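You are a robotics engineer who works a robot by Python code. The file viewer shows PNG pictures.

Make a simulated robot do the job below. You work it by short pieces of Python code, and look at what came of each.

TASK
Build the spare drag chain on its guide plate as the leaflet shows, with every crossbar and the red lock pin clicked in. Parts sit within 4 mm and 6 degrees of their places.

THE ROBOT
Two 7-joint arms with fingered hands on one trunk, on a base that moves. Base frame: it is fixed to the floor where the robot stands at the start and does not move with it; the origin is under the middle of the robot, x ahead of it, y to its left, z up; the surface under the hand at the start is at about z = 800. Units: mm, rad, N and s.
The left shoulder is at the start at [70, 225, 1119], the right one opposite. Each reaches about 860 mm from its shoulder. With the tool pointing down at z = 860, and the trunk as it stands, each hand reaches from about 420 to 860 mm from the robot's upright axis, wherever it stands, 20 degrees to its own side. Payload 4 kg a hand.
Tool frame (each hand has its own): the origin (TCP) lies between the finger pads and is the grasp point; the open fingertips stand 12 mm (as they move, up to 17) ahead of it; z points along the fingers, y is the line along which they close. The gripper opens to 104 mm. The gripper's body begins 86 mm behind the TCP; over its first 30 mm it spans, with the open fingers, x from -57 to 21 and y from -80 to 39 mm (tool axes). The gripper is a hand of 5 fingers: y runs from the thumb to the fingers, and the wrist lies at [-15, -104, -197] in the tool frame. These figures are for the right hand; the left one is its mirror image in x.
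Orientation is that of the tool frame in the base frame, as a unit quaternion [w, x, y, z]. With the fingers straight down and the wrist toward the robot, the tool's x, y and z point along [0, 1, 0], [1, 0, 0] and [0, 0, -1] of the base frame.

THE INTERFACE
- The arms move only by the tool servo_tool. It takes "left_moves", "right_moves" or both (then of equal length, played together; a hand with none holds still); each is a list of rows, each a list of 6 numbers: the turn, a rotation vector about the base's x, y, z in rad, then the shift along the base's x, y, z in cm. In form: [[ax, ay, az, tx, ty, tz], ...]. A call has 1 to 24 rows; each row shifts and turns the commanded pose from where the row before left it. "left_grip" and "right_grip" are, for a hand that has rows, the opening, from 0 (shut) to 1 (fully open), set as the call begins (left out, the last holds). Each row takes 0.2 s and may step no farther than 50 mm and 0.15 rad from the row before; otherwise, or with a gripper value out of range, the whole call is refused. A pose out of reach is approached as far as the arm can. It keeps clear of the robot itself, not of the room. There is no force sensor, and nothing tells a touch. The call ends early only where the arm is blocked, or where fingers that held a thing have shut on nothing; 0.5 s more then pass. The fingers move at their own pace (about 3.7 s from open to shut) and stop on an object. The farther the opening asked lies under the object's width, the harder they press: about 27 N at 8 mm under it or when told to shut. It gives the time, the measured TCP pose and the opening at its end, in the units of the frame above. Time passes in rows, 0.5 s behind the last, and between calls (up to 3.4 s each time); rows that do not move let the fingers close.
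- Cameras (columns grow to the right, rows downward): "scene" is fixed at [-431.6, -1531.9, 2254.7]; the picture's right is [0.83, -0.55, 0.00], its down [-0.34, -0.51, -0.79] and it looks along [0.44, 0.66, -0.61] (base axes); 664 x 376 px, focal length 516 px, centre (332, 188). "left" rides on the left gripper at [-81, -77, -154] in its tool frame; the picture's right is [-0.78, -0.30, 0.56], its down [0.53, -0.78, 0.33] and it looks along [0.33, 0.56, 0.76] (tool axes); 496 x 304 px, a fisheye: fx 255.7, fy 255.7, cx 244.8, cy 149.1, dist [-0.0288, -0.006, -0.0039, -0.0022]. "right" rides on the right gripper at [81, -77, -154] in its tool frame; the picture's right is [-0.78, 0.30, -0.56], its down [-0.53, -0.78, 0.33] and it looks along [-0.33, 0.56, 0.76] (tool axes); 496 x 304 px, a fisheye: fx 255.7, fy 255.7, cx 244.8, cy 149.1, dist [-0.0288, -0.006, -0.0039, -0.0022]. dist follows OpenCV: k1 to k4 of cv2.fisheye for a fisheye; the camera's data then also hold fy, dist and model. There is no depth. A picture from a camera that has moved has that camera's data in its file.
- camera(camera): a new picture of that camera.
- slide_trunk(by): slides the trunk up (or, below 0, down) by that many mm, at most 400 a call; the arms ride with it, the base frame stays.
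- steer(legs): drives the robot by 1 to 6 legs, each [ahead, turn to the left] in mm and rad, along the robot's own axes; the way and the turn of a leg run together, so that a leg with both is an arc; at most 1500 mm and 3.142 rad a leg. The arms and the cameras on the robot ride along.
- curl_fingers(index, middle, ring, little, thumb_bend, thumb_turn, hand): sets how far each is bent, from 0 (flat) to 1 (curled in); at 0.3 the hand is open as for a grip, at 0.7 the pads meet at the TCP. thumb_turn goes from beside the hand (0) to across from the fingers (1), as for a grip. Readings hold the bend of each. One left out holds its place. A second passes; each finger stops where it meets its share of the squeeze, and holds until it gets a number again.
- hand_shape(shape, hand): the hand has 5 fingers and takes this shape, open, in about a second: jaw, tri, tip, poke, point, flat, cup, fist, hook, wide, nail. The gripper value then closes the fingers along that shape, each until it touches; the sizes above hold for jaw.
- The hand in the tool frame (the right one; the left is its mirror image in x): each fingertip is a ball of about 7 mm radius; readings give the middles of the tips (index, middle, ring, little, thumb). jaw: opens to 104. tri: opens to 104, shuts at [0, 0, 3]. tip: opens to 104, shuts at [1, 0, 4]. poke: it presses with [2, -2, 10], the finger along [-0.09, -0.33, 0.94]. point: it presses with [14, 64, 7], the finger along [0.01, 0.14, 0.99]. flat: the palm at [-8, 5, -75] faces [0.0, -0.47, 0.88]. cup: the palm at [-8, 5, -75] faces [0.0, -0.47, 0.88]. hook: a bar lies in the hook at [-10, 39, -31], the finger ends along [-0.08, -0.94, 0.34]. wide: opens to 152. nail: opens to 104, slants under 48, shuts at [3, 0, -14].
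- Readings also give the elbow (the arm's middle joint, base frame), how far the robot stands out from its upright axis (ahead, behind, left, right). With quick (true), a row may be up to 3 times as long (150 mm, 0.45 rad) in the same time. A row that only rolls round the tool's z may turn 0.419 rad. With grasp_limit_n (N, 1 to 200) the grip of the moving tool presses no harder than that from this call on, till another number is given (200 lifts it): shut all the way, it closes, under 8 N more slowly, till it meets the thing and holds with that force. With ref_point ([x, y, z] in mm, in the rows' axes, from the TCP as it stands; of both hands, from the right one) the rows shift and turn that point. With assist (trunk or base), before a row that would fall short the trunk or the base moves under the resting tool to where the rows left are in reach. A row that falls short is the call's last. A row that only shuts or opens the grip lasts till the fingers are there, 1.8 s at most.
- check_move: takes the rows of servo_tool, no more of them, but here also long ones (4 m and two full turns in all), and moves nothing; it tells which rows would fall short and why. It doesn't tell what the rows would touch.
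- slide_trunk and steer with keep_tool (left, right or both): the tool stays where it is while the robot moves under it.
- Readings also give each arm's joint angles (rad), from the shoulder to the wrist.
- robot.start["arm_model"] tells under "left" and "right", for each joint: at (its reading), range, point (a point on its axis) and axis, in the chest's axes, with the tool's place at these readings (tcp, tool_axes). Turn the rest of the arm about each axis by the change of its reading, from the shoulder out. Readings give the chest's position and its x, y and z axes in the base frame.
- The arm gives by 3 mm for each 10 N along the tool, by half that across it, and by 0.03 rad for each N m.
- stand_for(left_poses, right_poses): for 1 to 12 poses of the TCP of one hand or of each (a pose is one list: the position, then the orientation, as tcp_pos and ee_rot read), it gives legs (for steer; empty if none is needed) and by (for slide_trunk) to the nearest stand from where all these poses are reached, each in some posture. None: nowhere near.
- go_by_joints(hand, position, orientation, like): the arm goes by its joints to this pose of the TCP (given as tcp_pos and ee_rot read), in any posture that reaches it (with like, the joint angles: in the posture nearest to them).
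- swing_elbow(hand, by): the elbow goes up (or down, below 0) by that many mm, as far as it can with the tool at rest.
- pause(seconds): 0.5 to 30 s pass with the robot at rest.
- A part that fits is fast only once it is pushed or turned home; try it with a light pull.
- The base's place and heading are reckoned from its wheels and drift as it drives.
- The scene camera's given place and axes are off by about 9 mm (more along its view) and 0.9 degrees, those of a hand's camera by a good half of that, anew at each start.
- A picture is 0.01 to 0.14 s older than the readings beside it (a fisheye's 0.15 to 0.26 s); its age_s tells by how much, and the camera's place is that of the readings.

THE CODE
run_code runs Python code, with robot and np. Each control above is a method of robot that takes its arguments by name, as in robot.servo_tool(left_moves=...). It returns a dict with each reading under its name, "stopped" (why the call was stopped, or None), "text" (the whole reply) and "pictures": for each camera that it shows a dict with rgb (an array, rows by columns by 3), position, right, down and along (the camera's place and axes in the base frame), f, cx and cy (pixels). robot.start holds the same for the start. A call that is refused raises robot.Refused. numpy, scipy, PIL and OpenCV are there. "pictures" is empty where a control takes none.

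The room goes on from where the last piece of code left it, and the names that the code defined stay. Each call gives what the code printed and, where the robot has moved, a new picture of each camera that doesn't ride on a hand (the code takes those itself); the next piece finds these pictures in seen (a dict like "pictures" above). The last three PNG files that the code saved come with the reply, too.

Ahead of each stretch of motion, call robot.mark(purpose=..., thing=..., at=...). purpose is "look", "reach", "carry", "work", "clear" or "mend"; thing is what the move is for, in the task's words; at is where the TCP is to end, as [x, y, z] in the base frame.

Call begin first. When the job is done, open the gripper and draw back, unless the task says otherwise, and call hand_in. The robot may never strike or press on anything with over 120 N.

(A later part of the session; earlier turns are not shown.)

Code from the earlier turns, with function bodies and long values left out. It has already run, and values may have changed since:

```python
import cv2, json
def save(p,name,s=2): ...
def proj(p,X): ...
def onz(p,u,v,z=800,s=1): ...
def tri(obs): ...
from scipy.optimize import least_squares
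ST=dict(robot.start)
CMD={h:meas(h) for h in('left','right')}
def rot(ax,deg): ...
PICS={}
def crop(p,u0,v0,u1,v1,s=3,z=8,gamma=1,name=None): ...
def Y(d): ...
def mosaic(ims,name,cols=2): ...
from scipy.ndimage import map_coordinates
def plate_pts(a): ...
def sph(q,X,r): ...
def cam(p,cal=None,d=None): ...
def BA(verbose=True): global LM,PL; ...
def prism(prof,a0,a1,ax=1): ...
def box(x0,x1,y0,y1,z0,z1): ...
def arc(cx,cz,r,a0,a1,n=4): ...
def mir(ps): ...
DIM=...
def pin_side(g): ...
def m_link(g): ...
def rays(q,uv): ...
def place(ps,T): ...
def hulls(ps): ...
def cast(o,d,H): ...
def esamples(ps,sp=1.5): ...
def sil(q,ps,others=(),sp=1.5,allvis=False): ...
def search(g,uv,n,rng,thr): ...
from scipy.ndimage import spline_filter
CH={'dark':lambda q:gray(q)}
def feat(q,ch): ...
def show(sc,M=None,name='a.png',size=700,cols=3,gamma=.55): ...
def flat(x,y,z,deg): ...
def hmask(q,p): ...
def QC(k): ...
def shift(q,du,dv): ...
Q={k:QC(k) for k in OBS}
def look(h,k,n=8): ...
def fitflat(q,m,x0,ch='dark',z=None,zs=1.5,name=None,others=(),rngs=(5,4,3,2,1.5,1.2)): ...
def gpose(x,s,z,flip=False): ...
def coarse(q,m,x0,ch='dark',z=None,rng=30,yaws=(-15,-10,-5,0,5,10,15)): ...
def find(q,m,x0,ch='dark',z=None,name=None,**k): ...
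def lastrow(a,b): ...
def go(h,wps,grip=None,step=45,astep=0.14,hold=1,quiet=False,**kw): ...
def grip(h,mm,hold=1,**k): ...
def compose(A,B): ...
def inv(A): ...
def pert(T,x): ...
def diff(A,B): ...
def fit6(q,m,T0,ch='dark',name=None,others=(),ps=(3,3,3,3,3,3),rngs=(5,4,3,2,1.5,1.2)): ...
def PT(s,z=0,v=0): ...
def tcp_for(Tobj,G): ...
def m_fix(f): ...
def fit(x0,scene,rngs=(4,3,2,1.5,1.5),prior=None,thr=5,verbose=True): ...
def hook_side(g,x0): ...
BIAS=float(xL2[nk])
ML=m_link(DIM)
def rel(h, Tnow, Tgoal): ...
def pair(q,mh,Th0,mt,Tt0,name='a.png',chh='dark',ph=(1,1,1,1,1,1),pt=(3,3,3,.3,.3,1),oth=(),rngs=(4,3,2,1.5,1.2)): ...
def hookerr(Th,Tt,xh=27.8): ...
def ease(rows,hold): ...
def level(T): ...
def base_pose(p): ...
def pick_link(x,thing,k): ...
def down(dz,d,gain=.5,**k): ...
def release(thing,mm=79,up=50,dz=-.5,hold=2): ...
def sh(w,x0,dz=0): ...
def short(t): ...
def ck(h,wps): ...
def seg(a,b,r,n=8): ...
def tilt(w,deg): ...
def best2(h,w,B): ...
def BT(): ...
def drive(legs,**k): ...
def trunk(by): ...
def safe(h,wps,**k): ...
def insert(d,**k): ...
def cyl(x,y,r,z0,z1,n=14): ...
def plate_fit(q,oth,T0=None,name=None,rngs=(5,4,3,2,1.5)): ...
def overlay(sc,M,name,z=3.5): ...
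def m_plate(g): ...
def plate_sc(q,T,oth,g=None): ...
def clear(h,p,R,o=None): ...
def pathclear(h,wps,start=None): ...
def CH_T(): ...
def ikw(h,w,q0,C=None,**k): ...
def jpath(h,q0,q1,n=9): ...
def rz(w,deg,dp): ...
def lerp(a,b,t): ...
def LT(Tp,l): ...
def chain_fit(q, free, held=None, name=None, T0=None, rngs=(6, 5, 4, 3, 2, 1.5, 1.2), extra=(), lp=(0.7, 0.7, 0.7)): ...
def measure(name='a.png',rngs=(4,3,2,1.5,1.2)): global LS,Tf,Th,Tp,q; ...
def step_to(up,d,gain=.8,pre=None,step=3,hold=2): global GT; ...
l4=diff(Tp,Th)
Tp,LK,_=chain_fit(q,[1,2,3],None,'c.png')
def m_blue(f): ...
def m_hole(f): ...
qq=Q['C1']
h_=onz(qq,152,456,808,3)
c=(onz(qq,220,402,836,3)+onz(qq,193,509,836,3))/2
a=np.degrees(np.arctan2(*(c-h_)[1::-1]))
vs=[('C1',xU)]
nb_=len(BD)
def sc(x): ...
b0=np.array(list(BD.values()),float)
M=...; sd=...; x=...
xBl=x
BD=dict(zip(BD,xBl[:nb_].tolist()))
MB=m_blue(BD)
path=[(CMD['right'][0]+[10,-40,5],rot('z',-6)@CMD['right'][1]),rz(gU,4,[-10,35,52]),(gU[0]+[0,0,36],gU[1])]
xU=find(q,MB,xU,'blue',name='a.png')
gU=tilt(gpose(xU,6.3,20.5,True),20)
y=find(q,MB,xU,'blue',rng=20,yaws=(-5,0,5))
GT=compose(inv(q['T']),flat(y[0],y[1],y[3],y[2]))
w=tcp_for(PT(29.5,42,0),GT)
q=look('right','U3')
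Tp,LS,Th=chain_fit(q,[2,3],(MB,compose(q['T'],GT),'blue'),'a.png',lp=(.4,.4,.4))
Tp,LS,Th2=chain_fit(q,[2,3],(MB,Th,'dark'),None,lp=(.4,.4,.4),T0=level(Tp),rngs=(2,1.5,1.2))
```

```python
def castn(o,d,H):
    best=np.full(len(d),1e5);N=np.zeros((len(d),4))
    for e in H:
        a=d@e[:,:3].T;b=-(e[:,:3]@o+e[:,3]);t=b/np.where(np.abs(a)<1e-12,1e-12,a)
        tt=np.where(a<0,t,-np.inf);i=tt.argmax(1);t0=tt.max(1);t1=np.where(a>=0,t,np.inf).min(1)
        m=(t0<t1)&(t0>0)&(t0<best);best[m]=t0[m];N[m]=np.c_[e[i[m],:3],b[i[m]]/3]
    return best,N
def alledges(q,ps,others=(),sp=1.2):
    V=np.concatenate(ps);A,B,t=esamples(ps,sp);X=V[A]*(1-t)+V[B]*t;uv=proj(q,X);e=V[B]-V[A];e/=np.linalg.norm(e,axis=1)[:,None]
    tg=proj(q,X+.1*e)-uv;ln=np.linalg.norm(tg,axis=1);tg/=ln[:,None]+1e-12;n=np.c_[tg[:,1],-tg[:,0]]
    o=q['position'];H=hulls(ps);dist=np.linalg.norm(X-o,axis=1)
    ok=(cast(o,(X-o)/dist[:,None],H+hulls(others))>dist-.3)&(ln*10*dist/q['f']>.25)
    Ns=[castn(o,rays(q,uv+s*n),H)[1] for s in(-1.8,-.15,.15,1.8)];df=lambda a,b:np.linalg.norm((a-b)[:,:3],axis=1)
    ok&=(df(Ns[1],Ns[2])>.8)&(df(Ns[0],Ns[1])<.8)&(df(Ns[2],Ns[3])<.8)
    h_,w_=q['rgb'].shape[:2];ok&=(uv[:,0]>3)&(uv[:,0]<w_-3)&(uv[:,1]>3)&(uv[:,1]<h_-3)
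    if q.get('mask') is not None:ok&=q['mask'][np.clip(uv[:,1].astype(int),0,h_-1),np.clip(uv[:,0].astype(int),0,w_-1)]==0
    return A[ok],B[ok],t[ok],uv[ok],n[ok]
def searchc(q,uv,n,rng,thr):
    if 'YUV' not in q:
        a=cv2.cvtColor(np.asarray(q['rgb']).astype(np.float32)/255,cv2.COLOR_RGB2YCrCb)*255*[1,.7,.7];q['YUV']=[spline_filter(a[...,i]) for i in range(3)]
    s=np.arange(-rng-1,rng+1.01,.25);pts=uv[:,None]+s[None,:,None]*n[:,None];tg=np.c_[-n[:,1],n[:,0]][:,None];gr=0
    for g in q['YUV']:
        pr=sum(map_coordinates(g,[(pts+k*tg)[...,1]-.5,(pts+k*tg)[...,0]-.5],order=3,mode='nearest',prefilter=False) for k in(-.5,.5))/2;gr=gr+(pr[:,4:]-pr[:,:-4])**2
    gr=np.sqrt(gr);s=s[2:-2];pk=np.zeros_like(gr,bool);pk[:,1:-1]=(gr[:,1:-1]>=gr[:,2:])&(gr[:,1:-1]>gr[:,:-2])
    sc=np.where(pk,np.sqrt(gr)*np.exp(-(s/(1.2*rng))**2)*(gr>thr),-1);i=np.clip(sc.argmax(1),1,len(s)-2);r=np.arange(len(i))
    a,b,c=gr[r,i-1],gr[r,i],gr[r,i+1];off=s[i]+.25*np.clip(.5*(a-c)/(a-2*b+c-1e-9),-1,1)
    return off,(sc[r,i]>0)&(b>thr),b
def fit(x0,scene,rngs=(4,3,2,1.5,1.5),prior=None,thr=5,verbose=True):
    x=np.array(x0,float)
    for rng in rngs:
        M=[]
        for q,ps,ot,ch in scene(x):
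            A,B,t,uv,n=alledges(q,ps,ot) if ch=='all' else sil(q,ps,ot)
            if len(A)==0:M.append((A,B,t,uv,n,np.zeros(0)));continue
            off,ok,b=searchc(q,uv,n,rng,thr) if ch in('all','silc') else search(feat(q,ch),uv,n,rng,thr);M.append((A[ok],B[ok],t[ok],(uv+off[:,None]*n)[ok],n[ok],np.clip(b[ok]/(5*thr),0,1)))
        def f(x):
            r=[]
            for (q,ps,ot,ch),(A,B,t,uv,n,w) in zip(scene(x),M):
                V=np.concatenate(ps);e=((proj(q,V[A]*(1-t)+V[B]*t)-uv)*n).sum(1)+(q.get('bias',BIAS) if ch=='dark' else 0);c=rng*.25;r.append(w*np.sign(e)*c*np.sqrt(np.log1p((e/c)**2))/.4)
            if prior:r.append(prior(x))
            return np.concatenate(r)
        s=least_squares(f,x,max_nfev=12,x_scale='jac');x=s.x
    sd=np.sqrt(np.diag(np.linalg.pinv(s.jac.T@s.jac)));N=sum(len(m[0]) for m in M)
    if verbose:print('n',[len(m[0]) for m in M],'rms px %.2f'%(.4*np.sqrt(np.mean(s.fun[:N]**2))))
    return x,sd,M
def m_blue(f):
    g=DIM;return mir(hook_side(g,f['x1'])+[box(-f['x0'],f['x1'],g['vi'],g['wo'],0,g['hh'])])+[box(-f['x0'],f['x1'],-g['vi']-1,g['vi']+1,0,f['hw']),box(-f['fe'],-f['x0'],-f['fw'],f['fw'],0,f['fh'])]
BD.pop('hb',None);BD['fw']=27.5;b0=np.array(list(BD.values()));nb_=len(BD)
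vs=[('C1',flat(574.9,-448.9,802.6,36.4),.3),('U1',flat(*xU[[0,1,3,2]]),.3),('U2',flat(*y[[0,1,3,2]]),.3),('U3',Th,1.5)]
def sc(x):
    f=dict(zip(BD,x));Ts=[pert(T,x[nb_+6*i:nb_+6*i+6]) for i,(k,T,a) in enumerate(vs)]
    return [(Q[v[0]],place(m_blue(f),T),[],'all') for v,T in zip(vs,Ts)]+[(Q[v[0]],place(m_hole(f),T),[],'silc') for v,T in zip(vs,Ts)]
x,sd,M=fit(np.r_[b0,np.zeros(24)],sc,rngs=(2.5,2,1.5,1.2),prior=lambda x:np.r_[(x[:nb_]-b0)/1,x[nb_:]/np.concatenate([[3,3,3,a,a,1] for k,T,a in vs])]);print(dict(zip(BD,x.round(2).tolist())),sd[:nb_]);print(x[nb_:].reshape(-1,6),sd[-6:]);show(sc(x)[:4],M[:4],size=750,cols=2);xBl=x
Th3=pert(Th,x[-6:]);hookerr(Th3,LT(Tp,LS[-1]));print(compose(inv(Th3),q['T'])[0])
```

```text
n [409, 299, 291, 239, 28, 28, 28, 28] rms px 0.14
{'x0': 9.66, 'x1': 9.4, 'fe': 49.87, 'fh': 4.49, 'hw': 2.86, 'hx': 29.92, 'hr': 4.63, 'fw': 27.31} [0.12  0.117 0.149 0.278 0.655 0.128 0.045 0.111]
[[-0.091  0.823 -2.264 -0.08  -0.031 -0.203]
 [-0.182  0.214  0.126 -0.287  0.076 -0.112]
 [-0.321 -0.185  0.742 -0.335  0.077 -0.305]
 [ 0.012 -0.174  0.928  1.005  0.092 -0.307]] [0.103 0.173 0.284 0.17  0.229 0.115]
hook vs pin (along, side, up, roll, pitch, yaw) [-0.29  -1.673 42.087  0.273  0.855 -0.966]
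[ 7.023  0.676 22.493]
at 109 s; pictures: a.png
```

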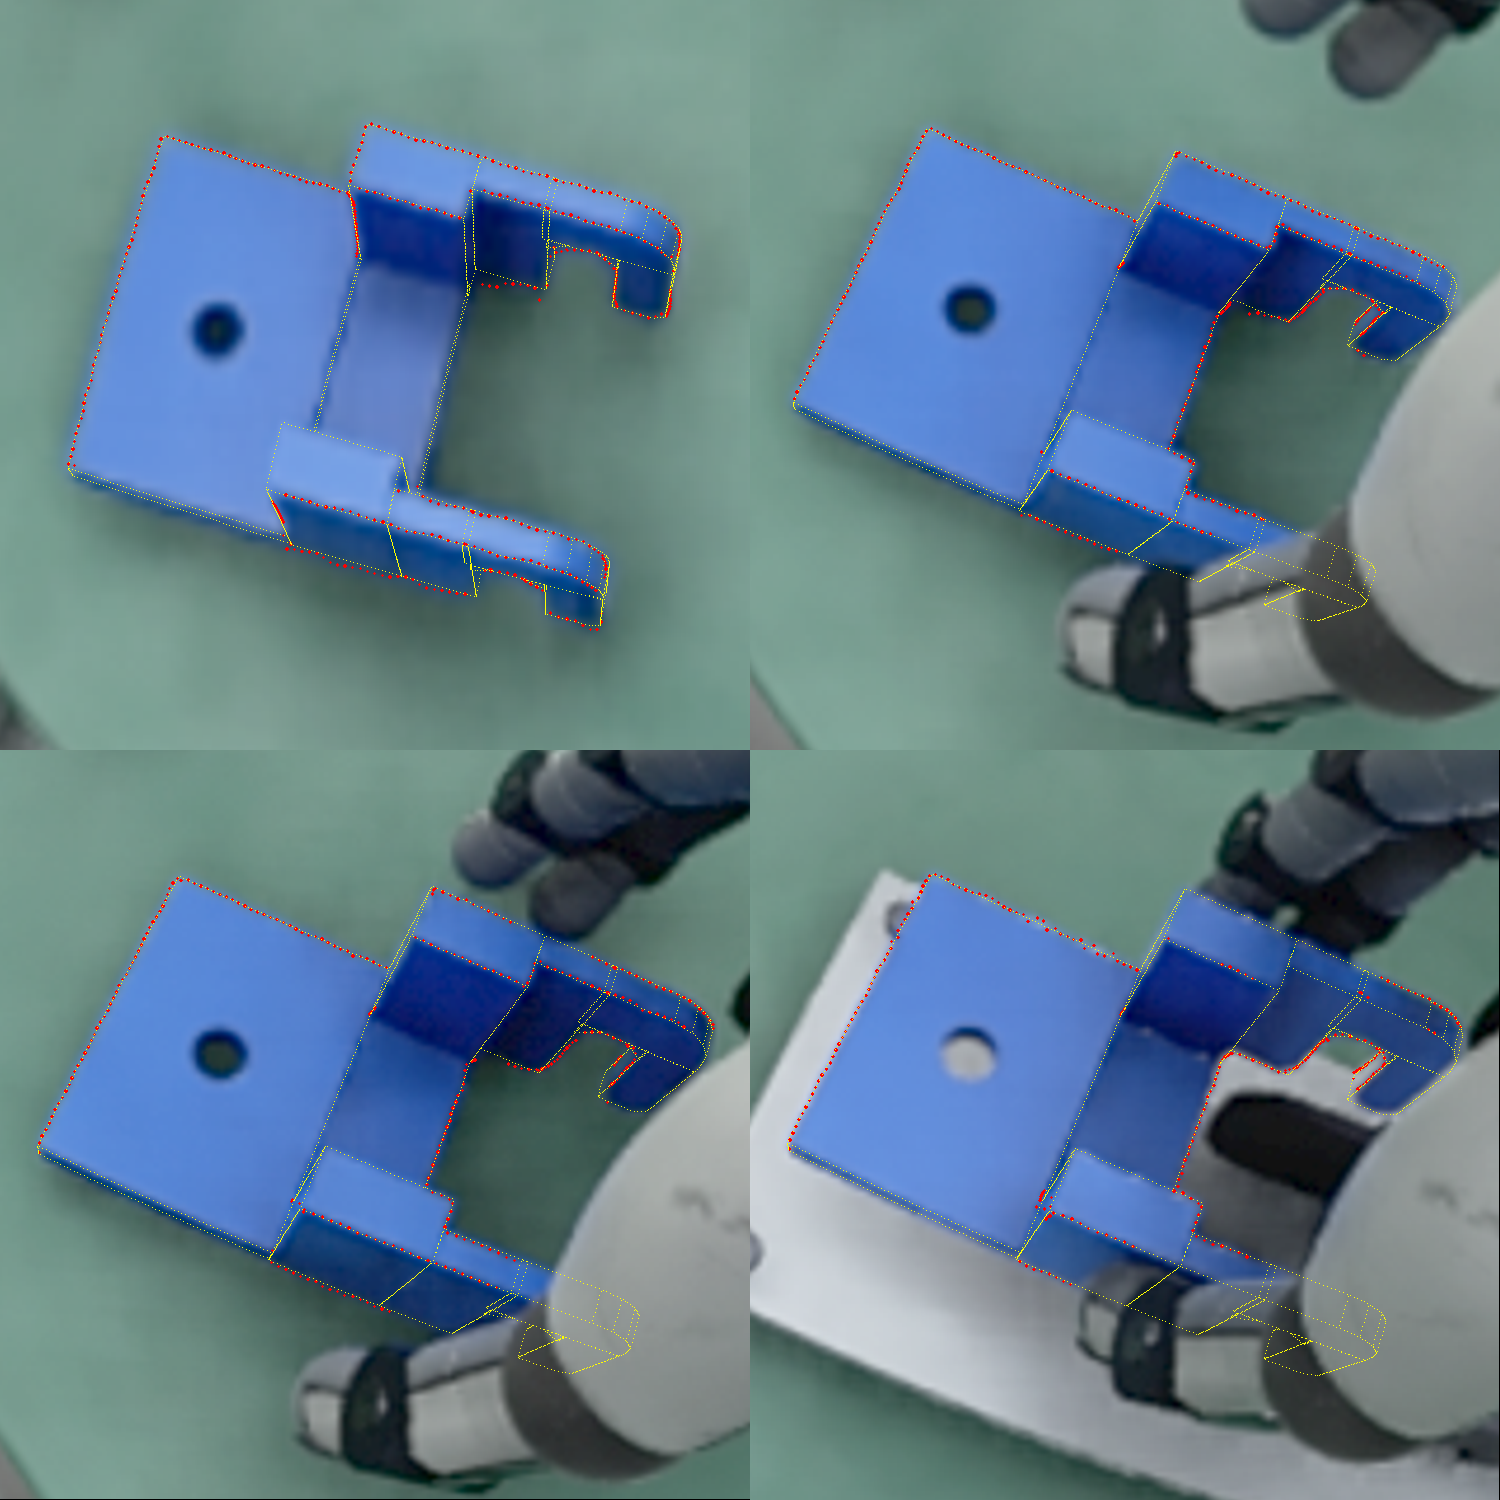

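```python
BD=dict(zip(BD,xBl[:nb_].tolist()));MB=m_blue(BD);Th=Th3;Tf=LT(Tp,LS[-1]);HM=dict(m=MB,ch='all',xh=27.8);d=hookerr(Th,Tf)
def insert(d,**k):
    d=step_to(36.5,d,gain=.85,hold=2,**k)
    for i in range(2):
        if abs(d[1])>.75 or abs(d[0])>1.5: d=step_to(35.5-.5*i,d,gain=.5,hold=2,**k)
    d=step_to(28.5,d,gain=.5,pre=34.7,step=2.5,hold=2,**k)
    if d[2]>31.8 or abs(d[4])>1.2 or abs(d[3])>1.2:raise RuntimeError('hung at cheeks')
    d=down(13,d,gain=.5,step=5,hold=2,**k)
    if d[2]>18.8 or abs(d[4])>1.5:raise RuntimeError('hung at pins')
    return step_to(.6,d,gain=.3,step=4,hold=2,**k)
d=insert(d);print('hole',diff(Tp,pert(Th,[-BD['hx'],0,0,0,0,0])));crop(q,400,330,950,780,z=7,gamma=.6,name='b.png')
```

```text
hook vs pin (along, side, up, roll, pitch, yaw) [-0.29  -1.673 42.087  0.273  0.855 -0.966]
right tcp [ 447.8 -110.8  875.6] err [2.751 0.402 0.415] rot err deg [-0.061  0.263  0.363] open 47.6 q [1.115, 0.517, -2.147, 2.03, 1.545, -1.269, -1.384] t 109.4
n [150, 26, 0, 0, 58, 61, 48, 240] rms px 0.16
plate [-0.043  0.83  -0.208 -0.381  0.005 -0.172] [0.097 0.125 0.337 0.179 0.149 0.05 ]
links [-0.   -0.    0.   -0.03 -0.06 -0.    0.3   0.2  -0.07  0.1   0.02  0.01] [0.17  0.136 0.179]
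held [-0.039  0.557 -0.291  0.651  0.322 -0.225] [0.041 0.119 0.195 0.144 0.179 0.097]
[[9.4, 31.0, 3.1], [-10.0, 30.4, 4.0]] [-0.5, -33.3, 2.8]
hook vs pin (along, side, up, roll, pitch, yaw) [ 0.149 -0.562 36.601  0.762  0.26  -0.277]
right tcp [ 447.4 -111.7  866.7] err [ 2.673 -0.353 -0.347] rot err deg [-0.46   0.371  0.185] open 48.0 q [1.112, 0.501, -2.166, 2.009, 1.538, -1.25, -1.382] t 110.7
n [177, 28, 0, 0, 38, 61, 38, 224] rms px 0.16
plate [ 0.291 -0.14  -0.487 -0.371 -0.126  0.132] [0.094 0.121 0.313 0.176 0.156 0.05 ]
links [-0.   -0.    0.   -0.01 -0.03  0.02  0.36  0.21 -0.07  0.07 -0.4   0.41] [0.165 0.137 0.181]
held [ 0.178 -0.828  0.556 -0.754 -0.8    0.122] [0.042 0.113 0.207 0.125 0.184 0.101]
[[9.1, 29.7, 4.4], [-10.0, 30.4, 4.0]] [-0.5, -33.3, 2.8]
hook vs pin (along, side, up, roll, pitch, yaw) [-0.143 -0.399 29.617 -0.346 -0.42  -0.602]
right tcp [ 446.2 -111.2  853.7] err [ 1.426 -0.041 -0.423] rot err deg [-0.234  0.136  0.391] open 48.0 q [1.086, 0.485, -2.173, 1.967, 1.524, -1.241, -1.405] t 111.8
n [175, 39, 0, 0, 12, 64, 37, 202] rms px 0.15
plate [ 0.153 -0.223 -0.145 -0.226 -0.212 -0.201] [0.103 0.123 0.311 0.186 0.209 0.058]
links [ 0.    0.    0.    0.01 -0.05  0.03  0.21  0.23 -0.04 -0.08 -0.68  0.31] [0.18  0.149 0.2  ]
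held [-0.051  0.019 -0.076 -0.056  0.104  0.012] [0.046 0.13  0.229 0.134 0.193 0.108]
[[9.1, 29.7, 4.4], [-10.0, 30.4, 4.0]] [-0.5, -33.3, 2.8]
hook vs pin (along, side, up, roll, pitch, yaw) [ 0.021  0.75  16.559 -0.447 -0.084  0.073]
right tcp [ 447.2 -111.9  839.1] err [ 2.1   -0.827  0.925] rot err deg [-0.199  0.004  0.413] open 48.0 q [1.058, 0.475, -2.178, 1.918, 1.511, -1.227, -1.431] t 113.1
n [177, 41, 0, 0, 0, 47, 29, 168] rms px 0.15
plate [-0.054  0.113  0.574 -0.093 -0.29   0.038] [0.11  0.122 0.312 0.218 0.2   0.073]
links [-0.    0.   -0.    0.    0.    0.    0.24  0.03 -0.2   0.14 -0.59  0.06] [0.325 0.202 0.174]
held [ 0.225 -0.014 -0.08   0.021 -0.183 -0.001] [0.063 0.164 0.278 0.162 0.329 0.156]
[[9.1, 29.7, 4.4], [-10.0, 30.4, 4.0]] [-0.5, -33.3, 2.8]
hook vs pin (along, side, up, roll, pitch, yaw) [-0.096  0.017  0.23  -0.465 -0.172  0.269]
hole [-1.168 -1.055  0.058 -0.465 -0.172  0.28 ]
at 113 s; pictures: scene, a.png, b.png
```

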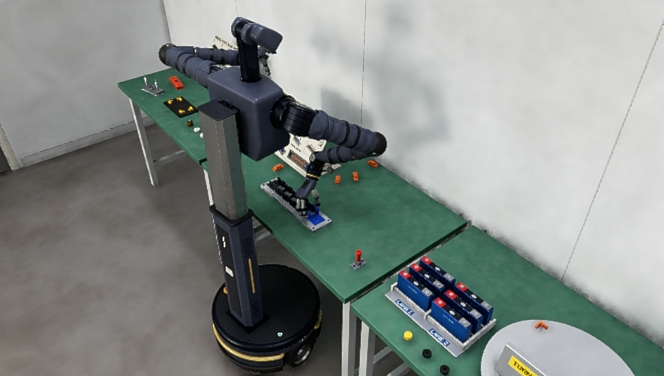

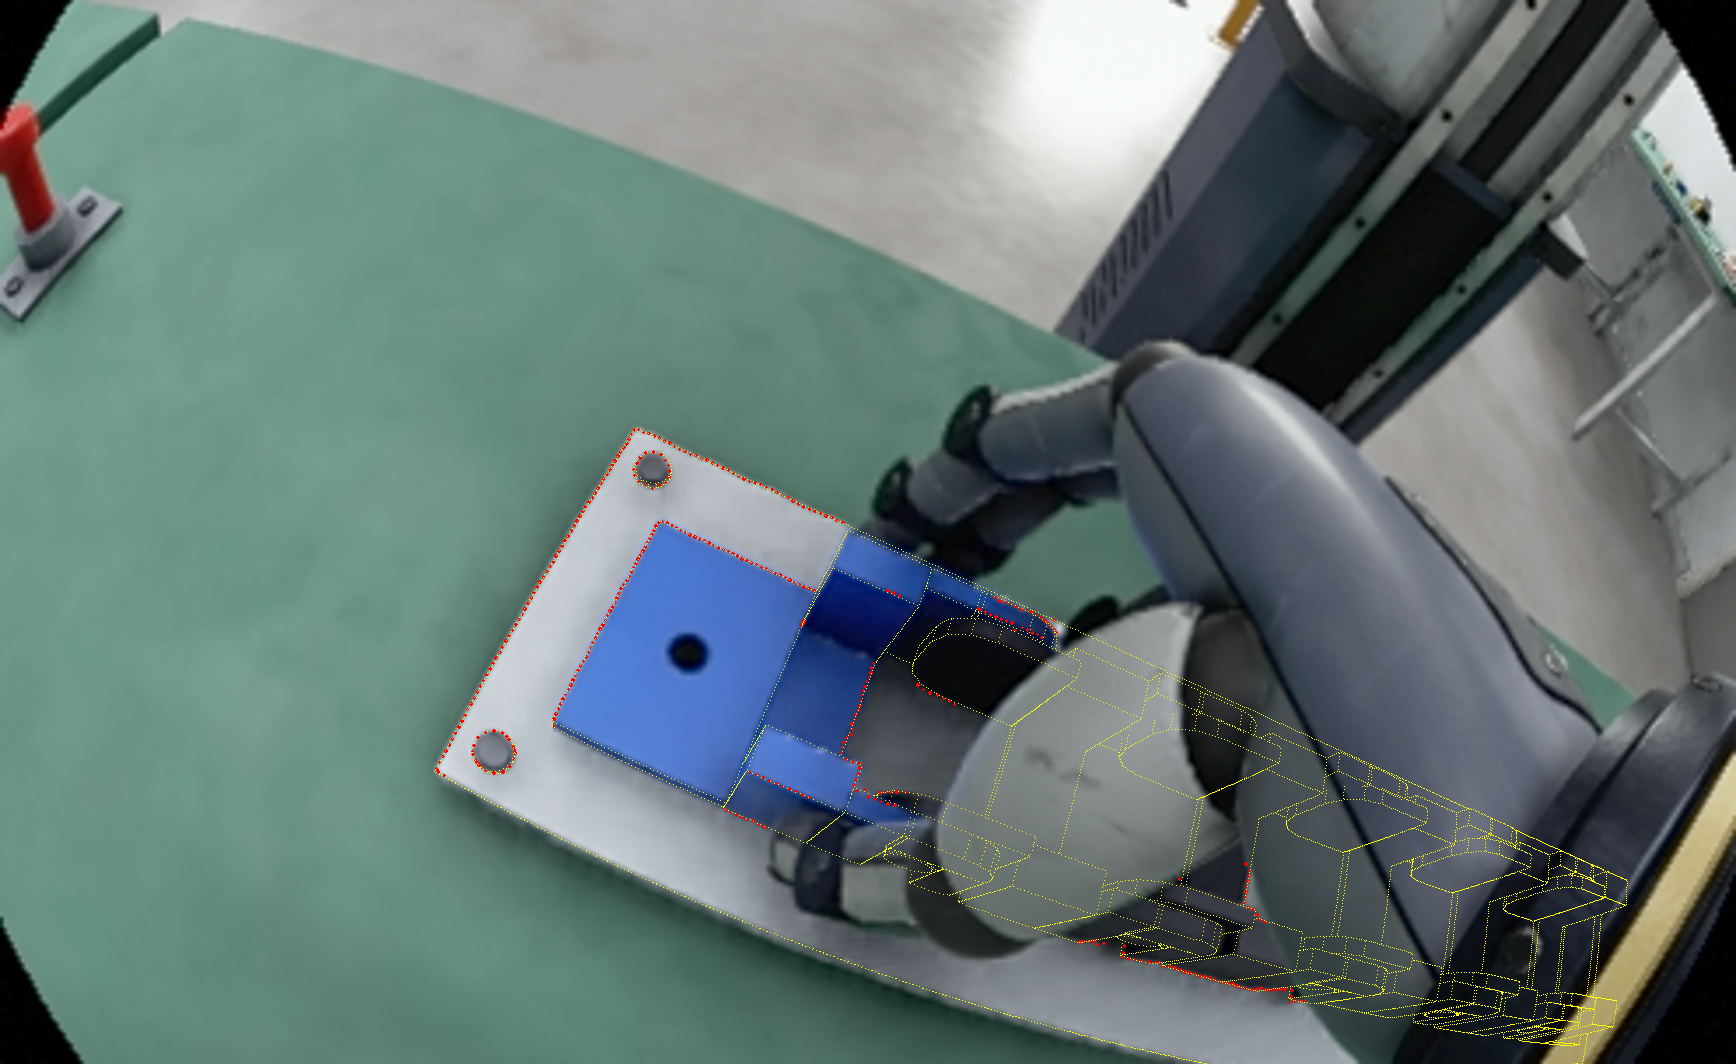

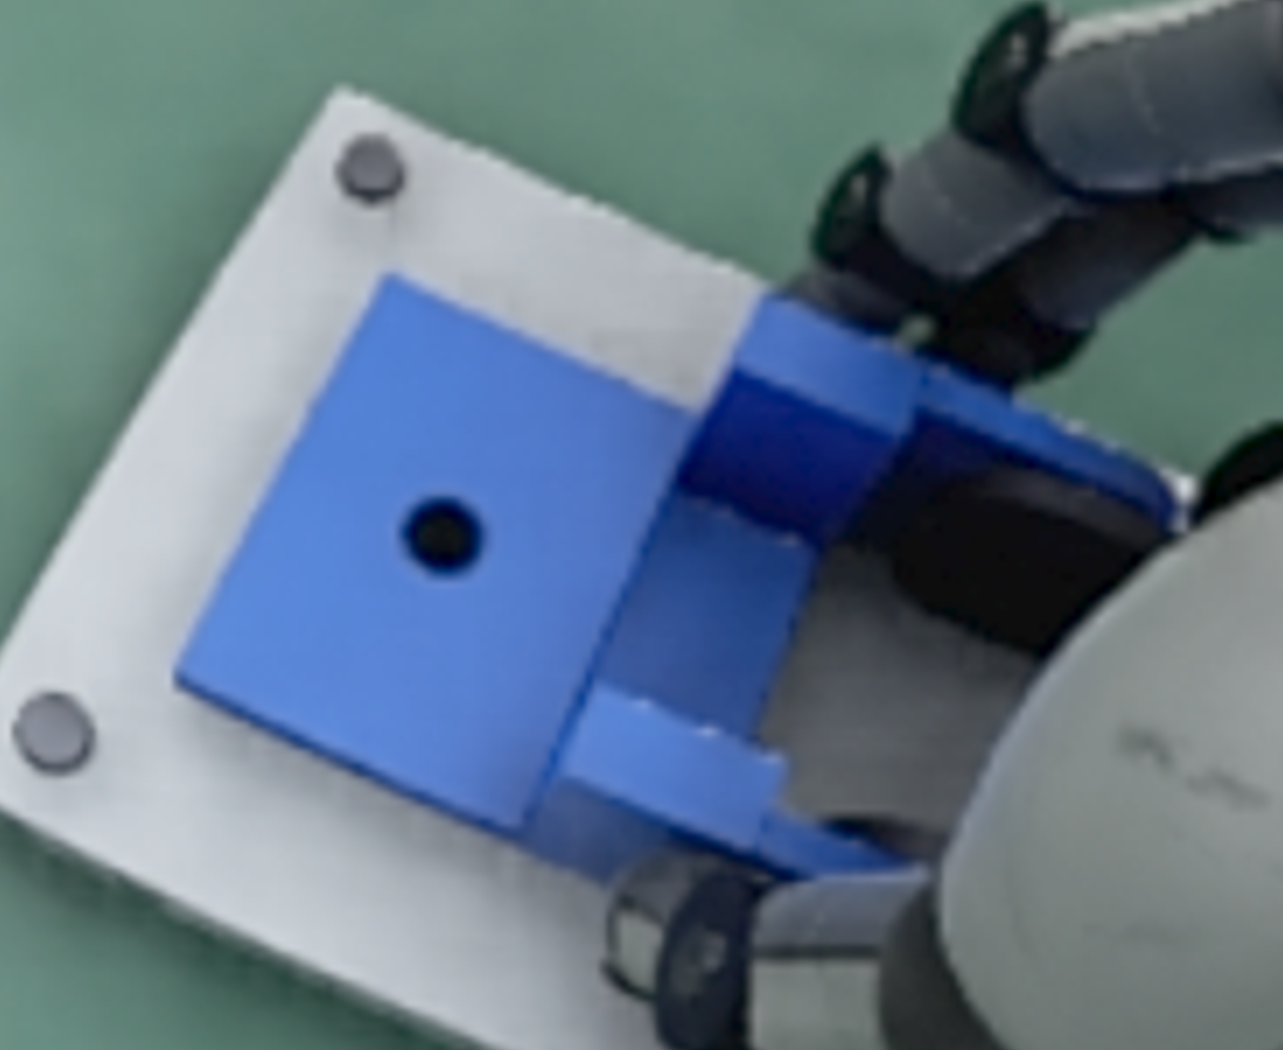

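```python
go('right',[rel('right',Th,pert(Th,[1.0,.85,0,0,0,0]))],hold=2)
d=measure(None);e=diff(Tp,pert(Th,[-BD['hx'],0,0,0,0,0]));print('hole',e)
if np.hypot(*e[:2])<.8:
    l5=diff(Tp,Th);LK=LS+[l5[[0,1,5]]];MS=[ML]*4+[MB];MC=['dark']*4+['all']
    release('blue end bracket',up=55,hold=1,dz=0)
    q=look('right','P5');Tp,LK,_=chain_fit(q,[2,3,4],None,'a.png');print(LK,'hole',diff(Tp,pert(LT(Tp,LK[4]),[-BD['hx'],0,0,0,0,0])))
```

```text
right tcp [ 446.  -111.1  838.1] err [ 1.819 -0.964 -0.074] rot err deg [-0.199  0.004  0.413] open 48.0 q [1.056, 0.471, -2.178, 1.918, 1.51, -1.227, -1.428] t 113.8
n [177, 39, 0, 0, 0, 52, 30, 172] rms px 0.14
plate [ 0.288  0.272 -0.219 -0.048 -0.245  0.004] [0.111 0.121 0.305 0.218 0.203 0.073]
links [ 0.    0.    0.    0.    0.    0.    0.13  0.05 -0.17  0.02 -0.58  0.03] [0.328 0.203 0.187]
held [-0.036  0.058 -0.138  0.049  0.02   0.042] [0.063 0.165 0.281 0.159 0.296 0.148]
[[9.1, 29.7, 4.4], [-10.0, 30.4, 4.0]] [-0.5, -33.3, 2.8]
hook vs pin (along, side, up, roll, pitch, yaw) [ 0.455  0.721  0.133 -0.482 -0.014  0.333]
hole [-0.744 -0.366  0.121 -0.482 -0.014  0.317]
at 114 s; pictures: scene
```

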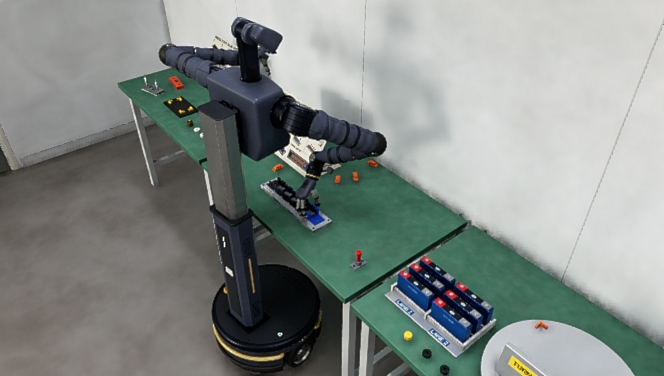

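```python
go('right',[rel('right',Th,pert(Th,[.6,.2,0,0,0,0]))],hold=0)
l5=diff(Tp,Th);LK=LS+[l5[[0,1,5]]+[.5,.2,0]];MS=[ML]*4+[MB];MC=['dark']*4+['all']
release('blue end bracket',up=55,hold=1,dz=0)
q=look('right','P5');Tp,LK,_=chain_fit(q,[2,3,4],None,'c.png');print(LK,'hole',diff(Tp,pert(LT(Tp,LK[4]),[-BD['hx'],0,0,0,0,0])))
CH['red']=lambda q:np.asarray(q['rgb']).astype(np.float32)@np.array([-.5,.8,0],np.float32)
ND=dict(r1=8,r2=11,h1=36,h2=50,c=1.5)
def cone(r0,z0,r1,z1,n=20):
    a=cyl(0,0,1,z0,z1,n);a[:n,:2]*=r0;a[n:,:2]*=r1;return a
def m_pin(f):return [cone(f['r1'],0,f['r1'],f['h1']+.5),cone(f['r2']-f['c'],f['h1'],f['r2'],f['h1']+f['c']),cone(f['r2'],f['h1']+f['c'],f['r2'],f['h2']-f['c']),cone(f['r2'],f['h2']-f['c'],f['r2']-f['c'],f['h2'])]
X,res=tri([(Q['U1'],527/3,201/3),(Q['C1'],87/3,184/3),(Q['U3'],29/3.5,234/3.5)]);print(X,res)
ks=['U1','U2','C1','U3','C0','R0b'];n0=np.array(list(ND.values()),float)
def sc(x):
    m=m_pin(dict(zip(ND,x)));return [(shift(Q[k],*x[8+2*i:10+2*i]),place(m,(x[5:8]-(np.array([3.5,-1,0]) if i>3 else 0),np.eye(3))),[],'red') for i,k in enumerate(ks)]
x,sd,M=fit(np.r_[n0,X-[0,0,50],np.zeros(12)],sc,rngs=(5,4,3,2,1.5),prior=lambda x:np.r_[(x[:5]-n0)/5,x[8:]/1.]);print(x,sd);show(sc(x),M,size=600);xN=x
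```

```text
right tcp [ 446.  -109.6  837.8] err [ 2.061 -0.048 -0.375] rot err deg [-0.199  0.004  0.413] open 48.0 q [1.056, 0.468, -2.176, 1.918, 1.513, -1.229, -1.426] t 114.2
right tcp [ 445.5 -110.4  892. ] err [ 1.561 -0.848 -1.175] rot err deg [-0.199  0.004  0.413] open 80.1 q [1.145, 0.518, -2.136, 2.086, 1.553, -1.29, -1.342] t 116.9
n [216, 36, 0, 4, 92, 61, 29, 235] rms px 0.17
plate [ 0.388 -0.729  5.884 -0.123 -0.049  0.075] [0.073 0.101 0.238 0.12  0.108 0.043]
links [ 0.    0.   -0.    0.02 -0.18 -0.02  0.7   0.03  0.3   0.69 -0.15  0.5   1.03 -0.41  0.18] [0.082 0.091 0.115]
[array([251.867,   0.241,  -0.013]), array([196.574,   0.46 ,  -0.025]), array([141.316,  -0.103,   0.236]), array([85.205, -0.922,  0.487]), array([30.703, -0.409,  0.496])] hole [ 0.785 -0.668  0.    -0.    -0.     0.496]
[ 447.195 -436.019  863.765] [array([-0.797,  0.21 ]), array([ 0.493, -0.31 ]), array([-0.089, -0.007])]
n [165, 156, 158, 149, 169, 153] rms px 0.18
[   7.739   10.624   30.779   48.543    3.082  450.075 -437.487  819.827    0.806   -0.319    0.434    0.958   -0.59    -0.203    1.65    -0.139   -0.814
    0.73     0.854    1.362] [0.037 0.043 0.745 0.696 0.7   0.534 0.407 0.822 0.39  0.514 0.435 0.594 0.254 0.355 0.404 0.397 0.446 0.331 0.375 0.287]
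at 117 s; pictures: scene, c.png, a.png
```

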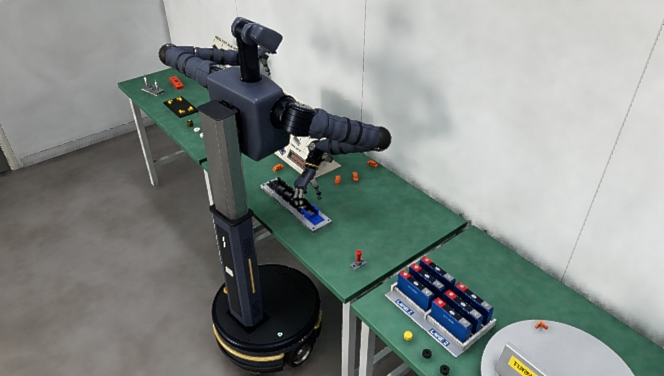

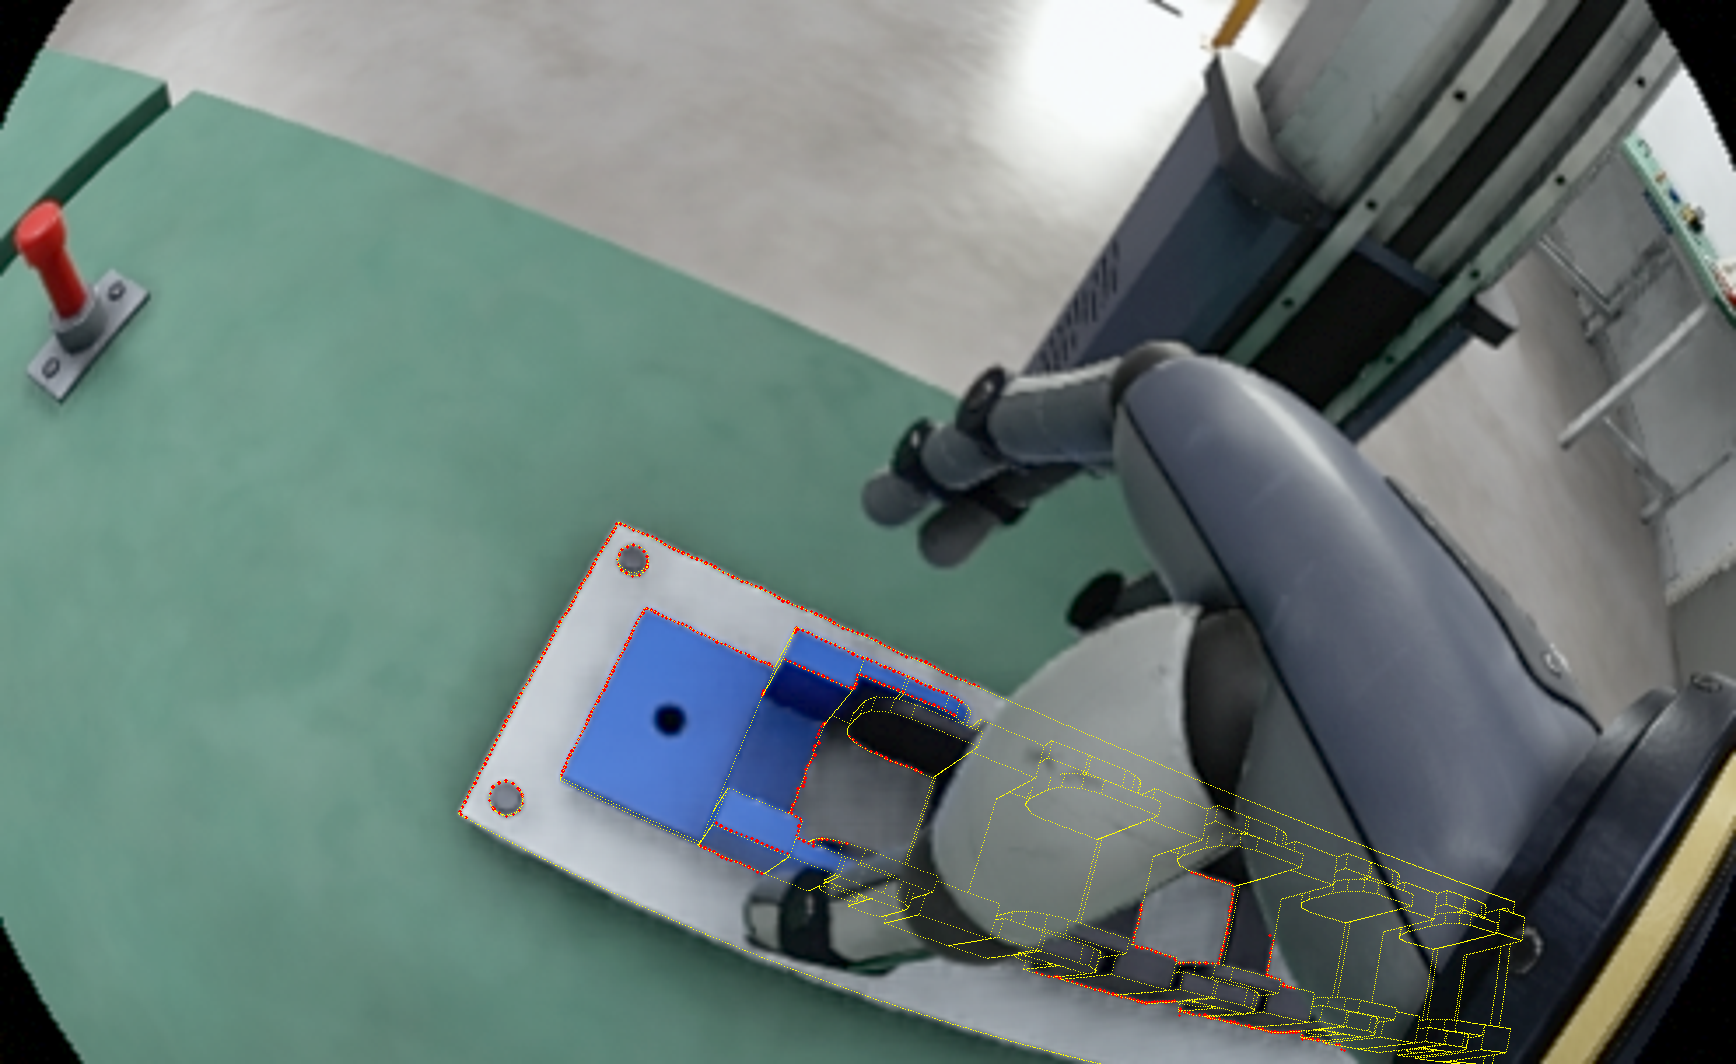

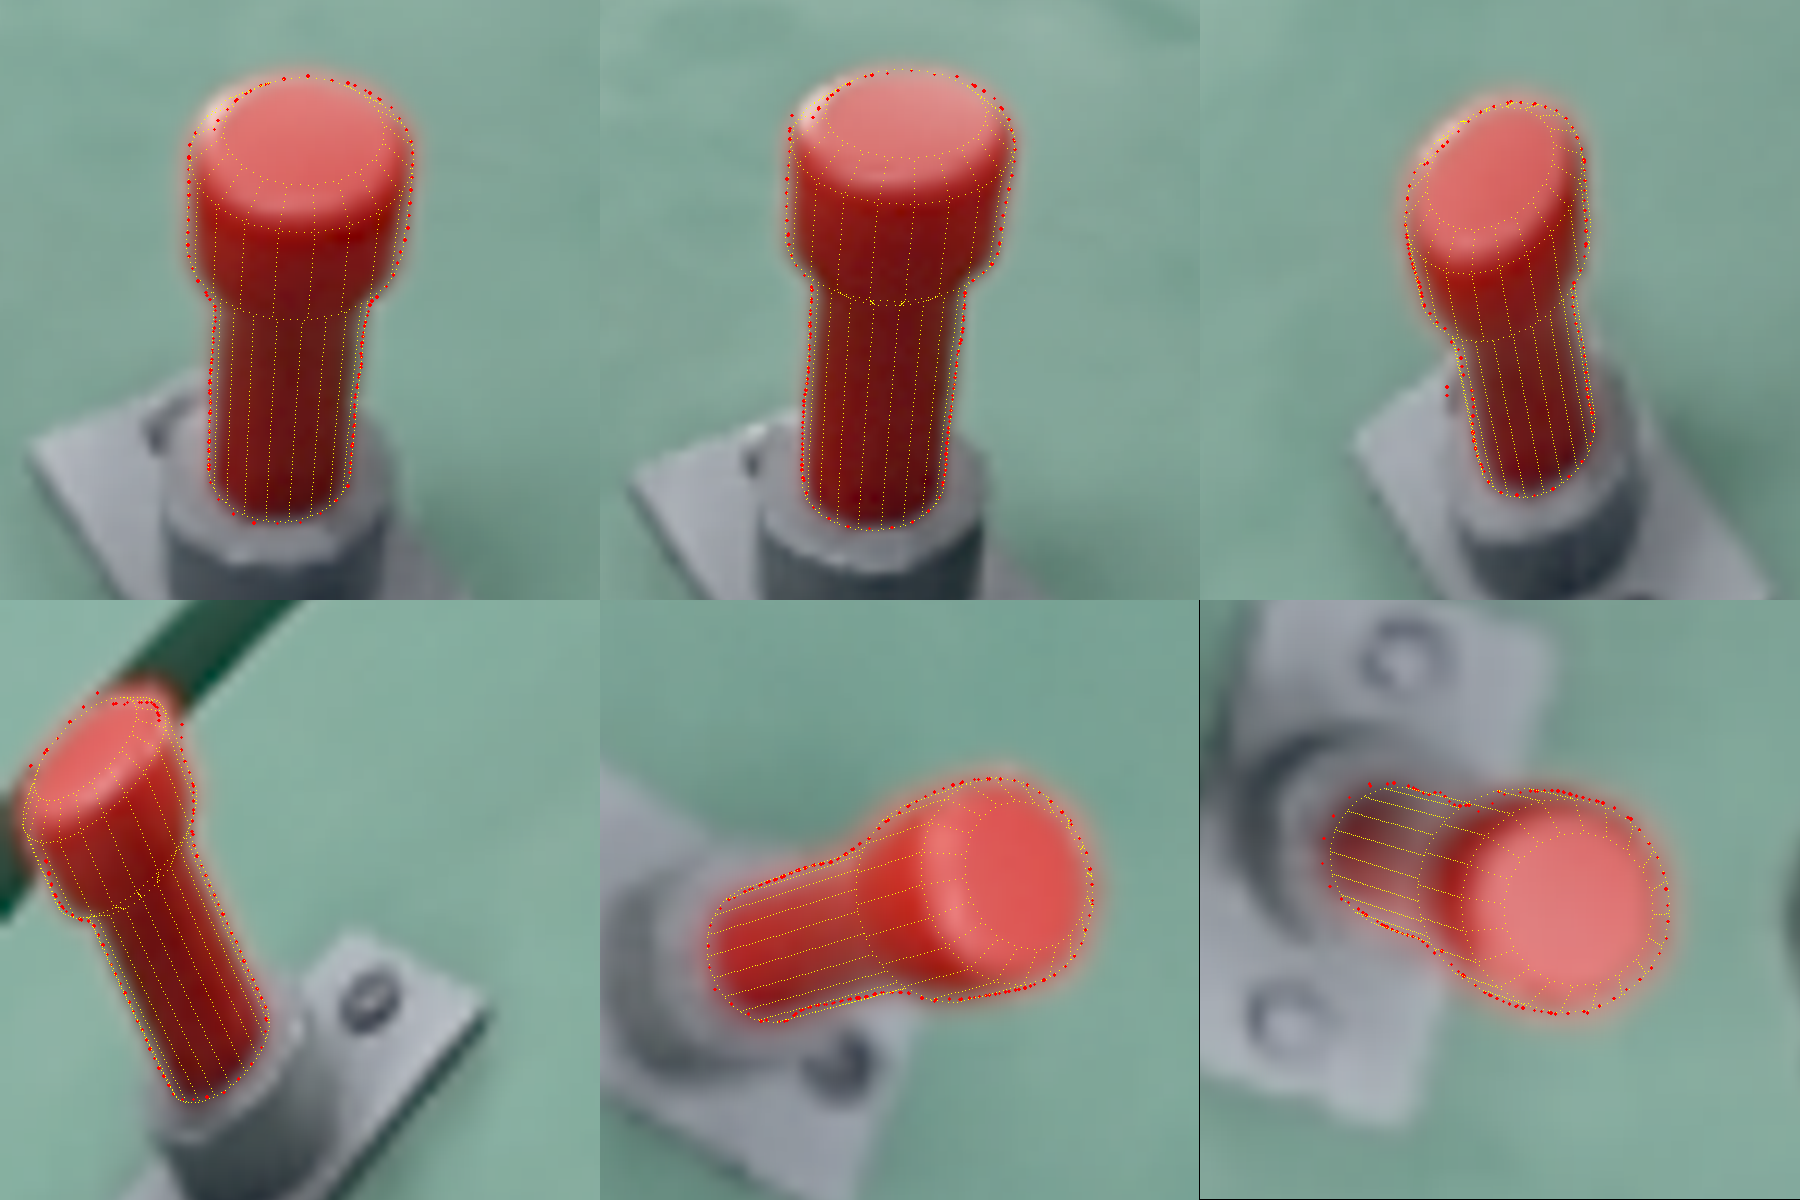

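```python
ND=dict(zip(ND,xN[:5].tolist()));MP=m_pin(ND);pN=xN[5:8]
gN=(pN+[0,0,44],Y(135));wN=(PT(0,4.5+44)[0],Y(139))
path=[(CMD['right'][0]+[0,-40,8],rot('z',-6)@CMD['right'][1]),(gN[0]+[0,35,38],Y(138)),(gN[0]+[0,0,28],gN[1])]
print(ck('right',path+[gN,(wN[0]+[0,0,40],wN[1]),wN]))
robot.mark(purpose='reach',thing='red lock pin',at=gN[0].tolist())
safe('right',path,hold=3,grip=44/104)
def pinfit(q,T0,name='a.png',ps=(3,3,1.2,.7,.7,.01),others=(),m=None):return fit6(q,m or MP,T0,'red',name,ps=ps,others=others)
q=look('right','N1');save(q,'b.png',3);TN=pinfit(q,(pN,np.eye(3)));print(TN[0],ST['right_fingertips'])
```

```text
every row is in reach
right tcp [ 451.4 -439.   891.7] err [ 1.325 -1.513 -0.127] rot err deg [0.036 0.511 0.284] open 42.4 q [1.166, 1.787, -2.197, 1.742, 2.063, -1.051, -2.616] t 119.6
n [126] rms px 0.16
fit6 [-1.699  0.303  1.124 -0.518 -0.224  0.   ] [0.151 0.394 0.632 0.418 0.232 0.01 ]
[ 448.376 -437.183  820.951] [[8.6, 28.4, 4.1], [-8.2, 29.6, 4.0], [-24.5, -6.6, -55.0], [-36.0, -8.3, -60.8], [-0.2, -30.2, 3.8]]
at 120 s; pictures: scene, b.png, a.png
```

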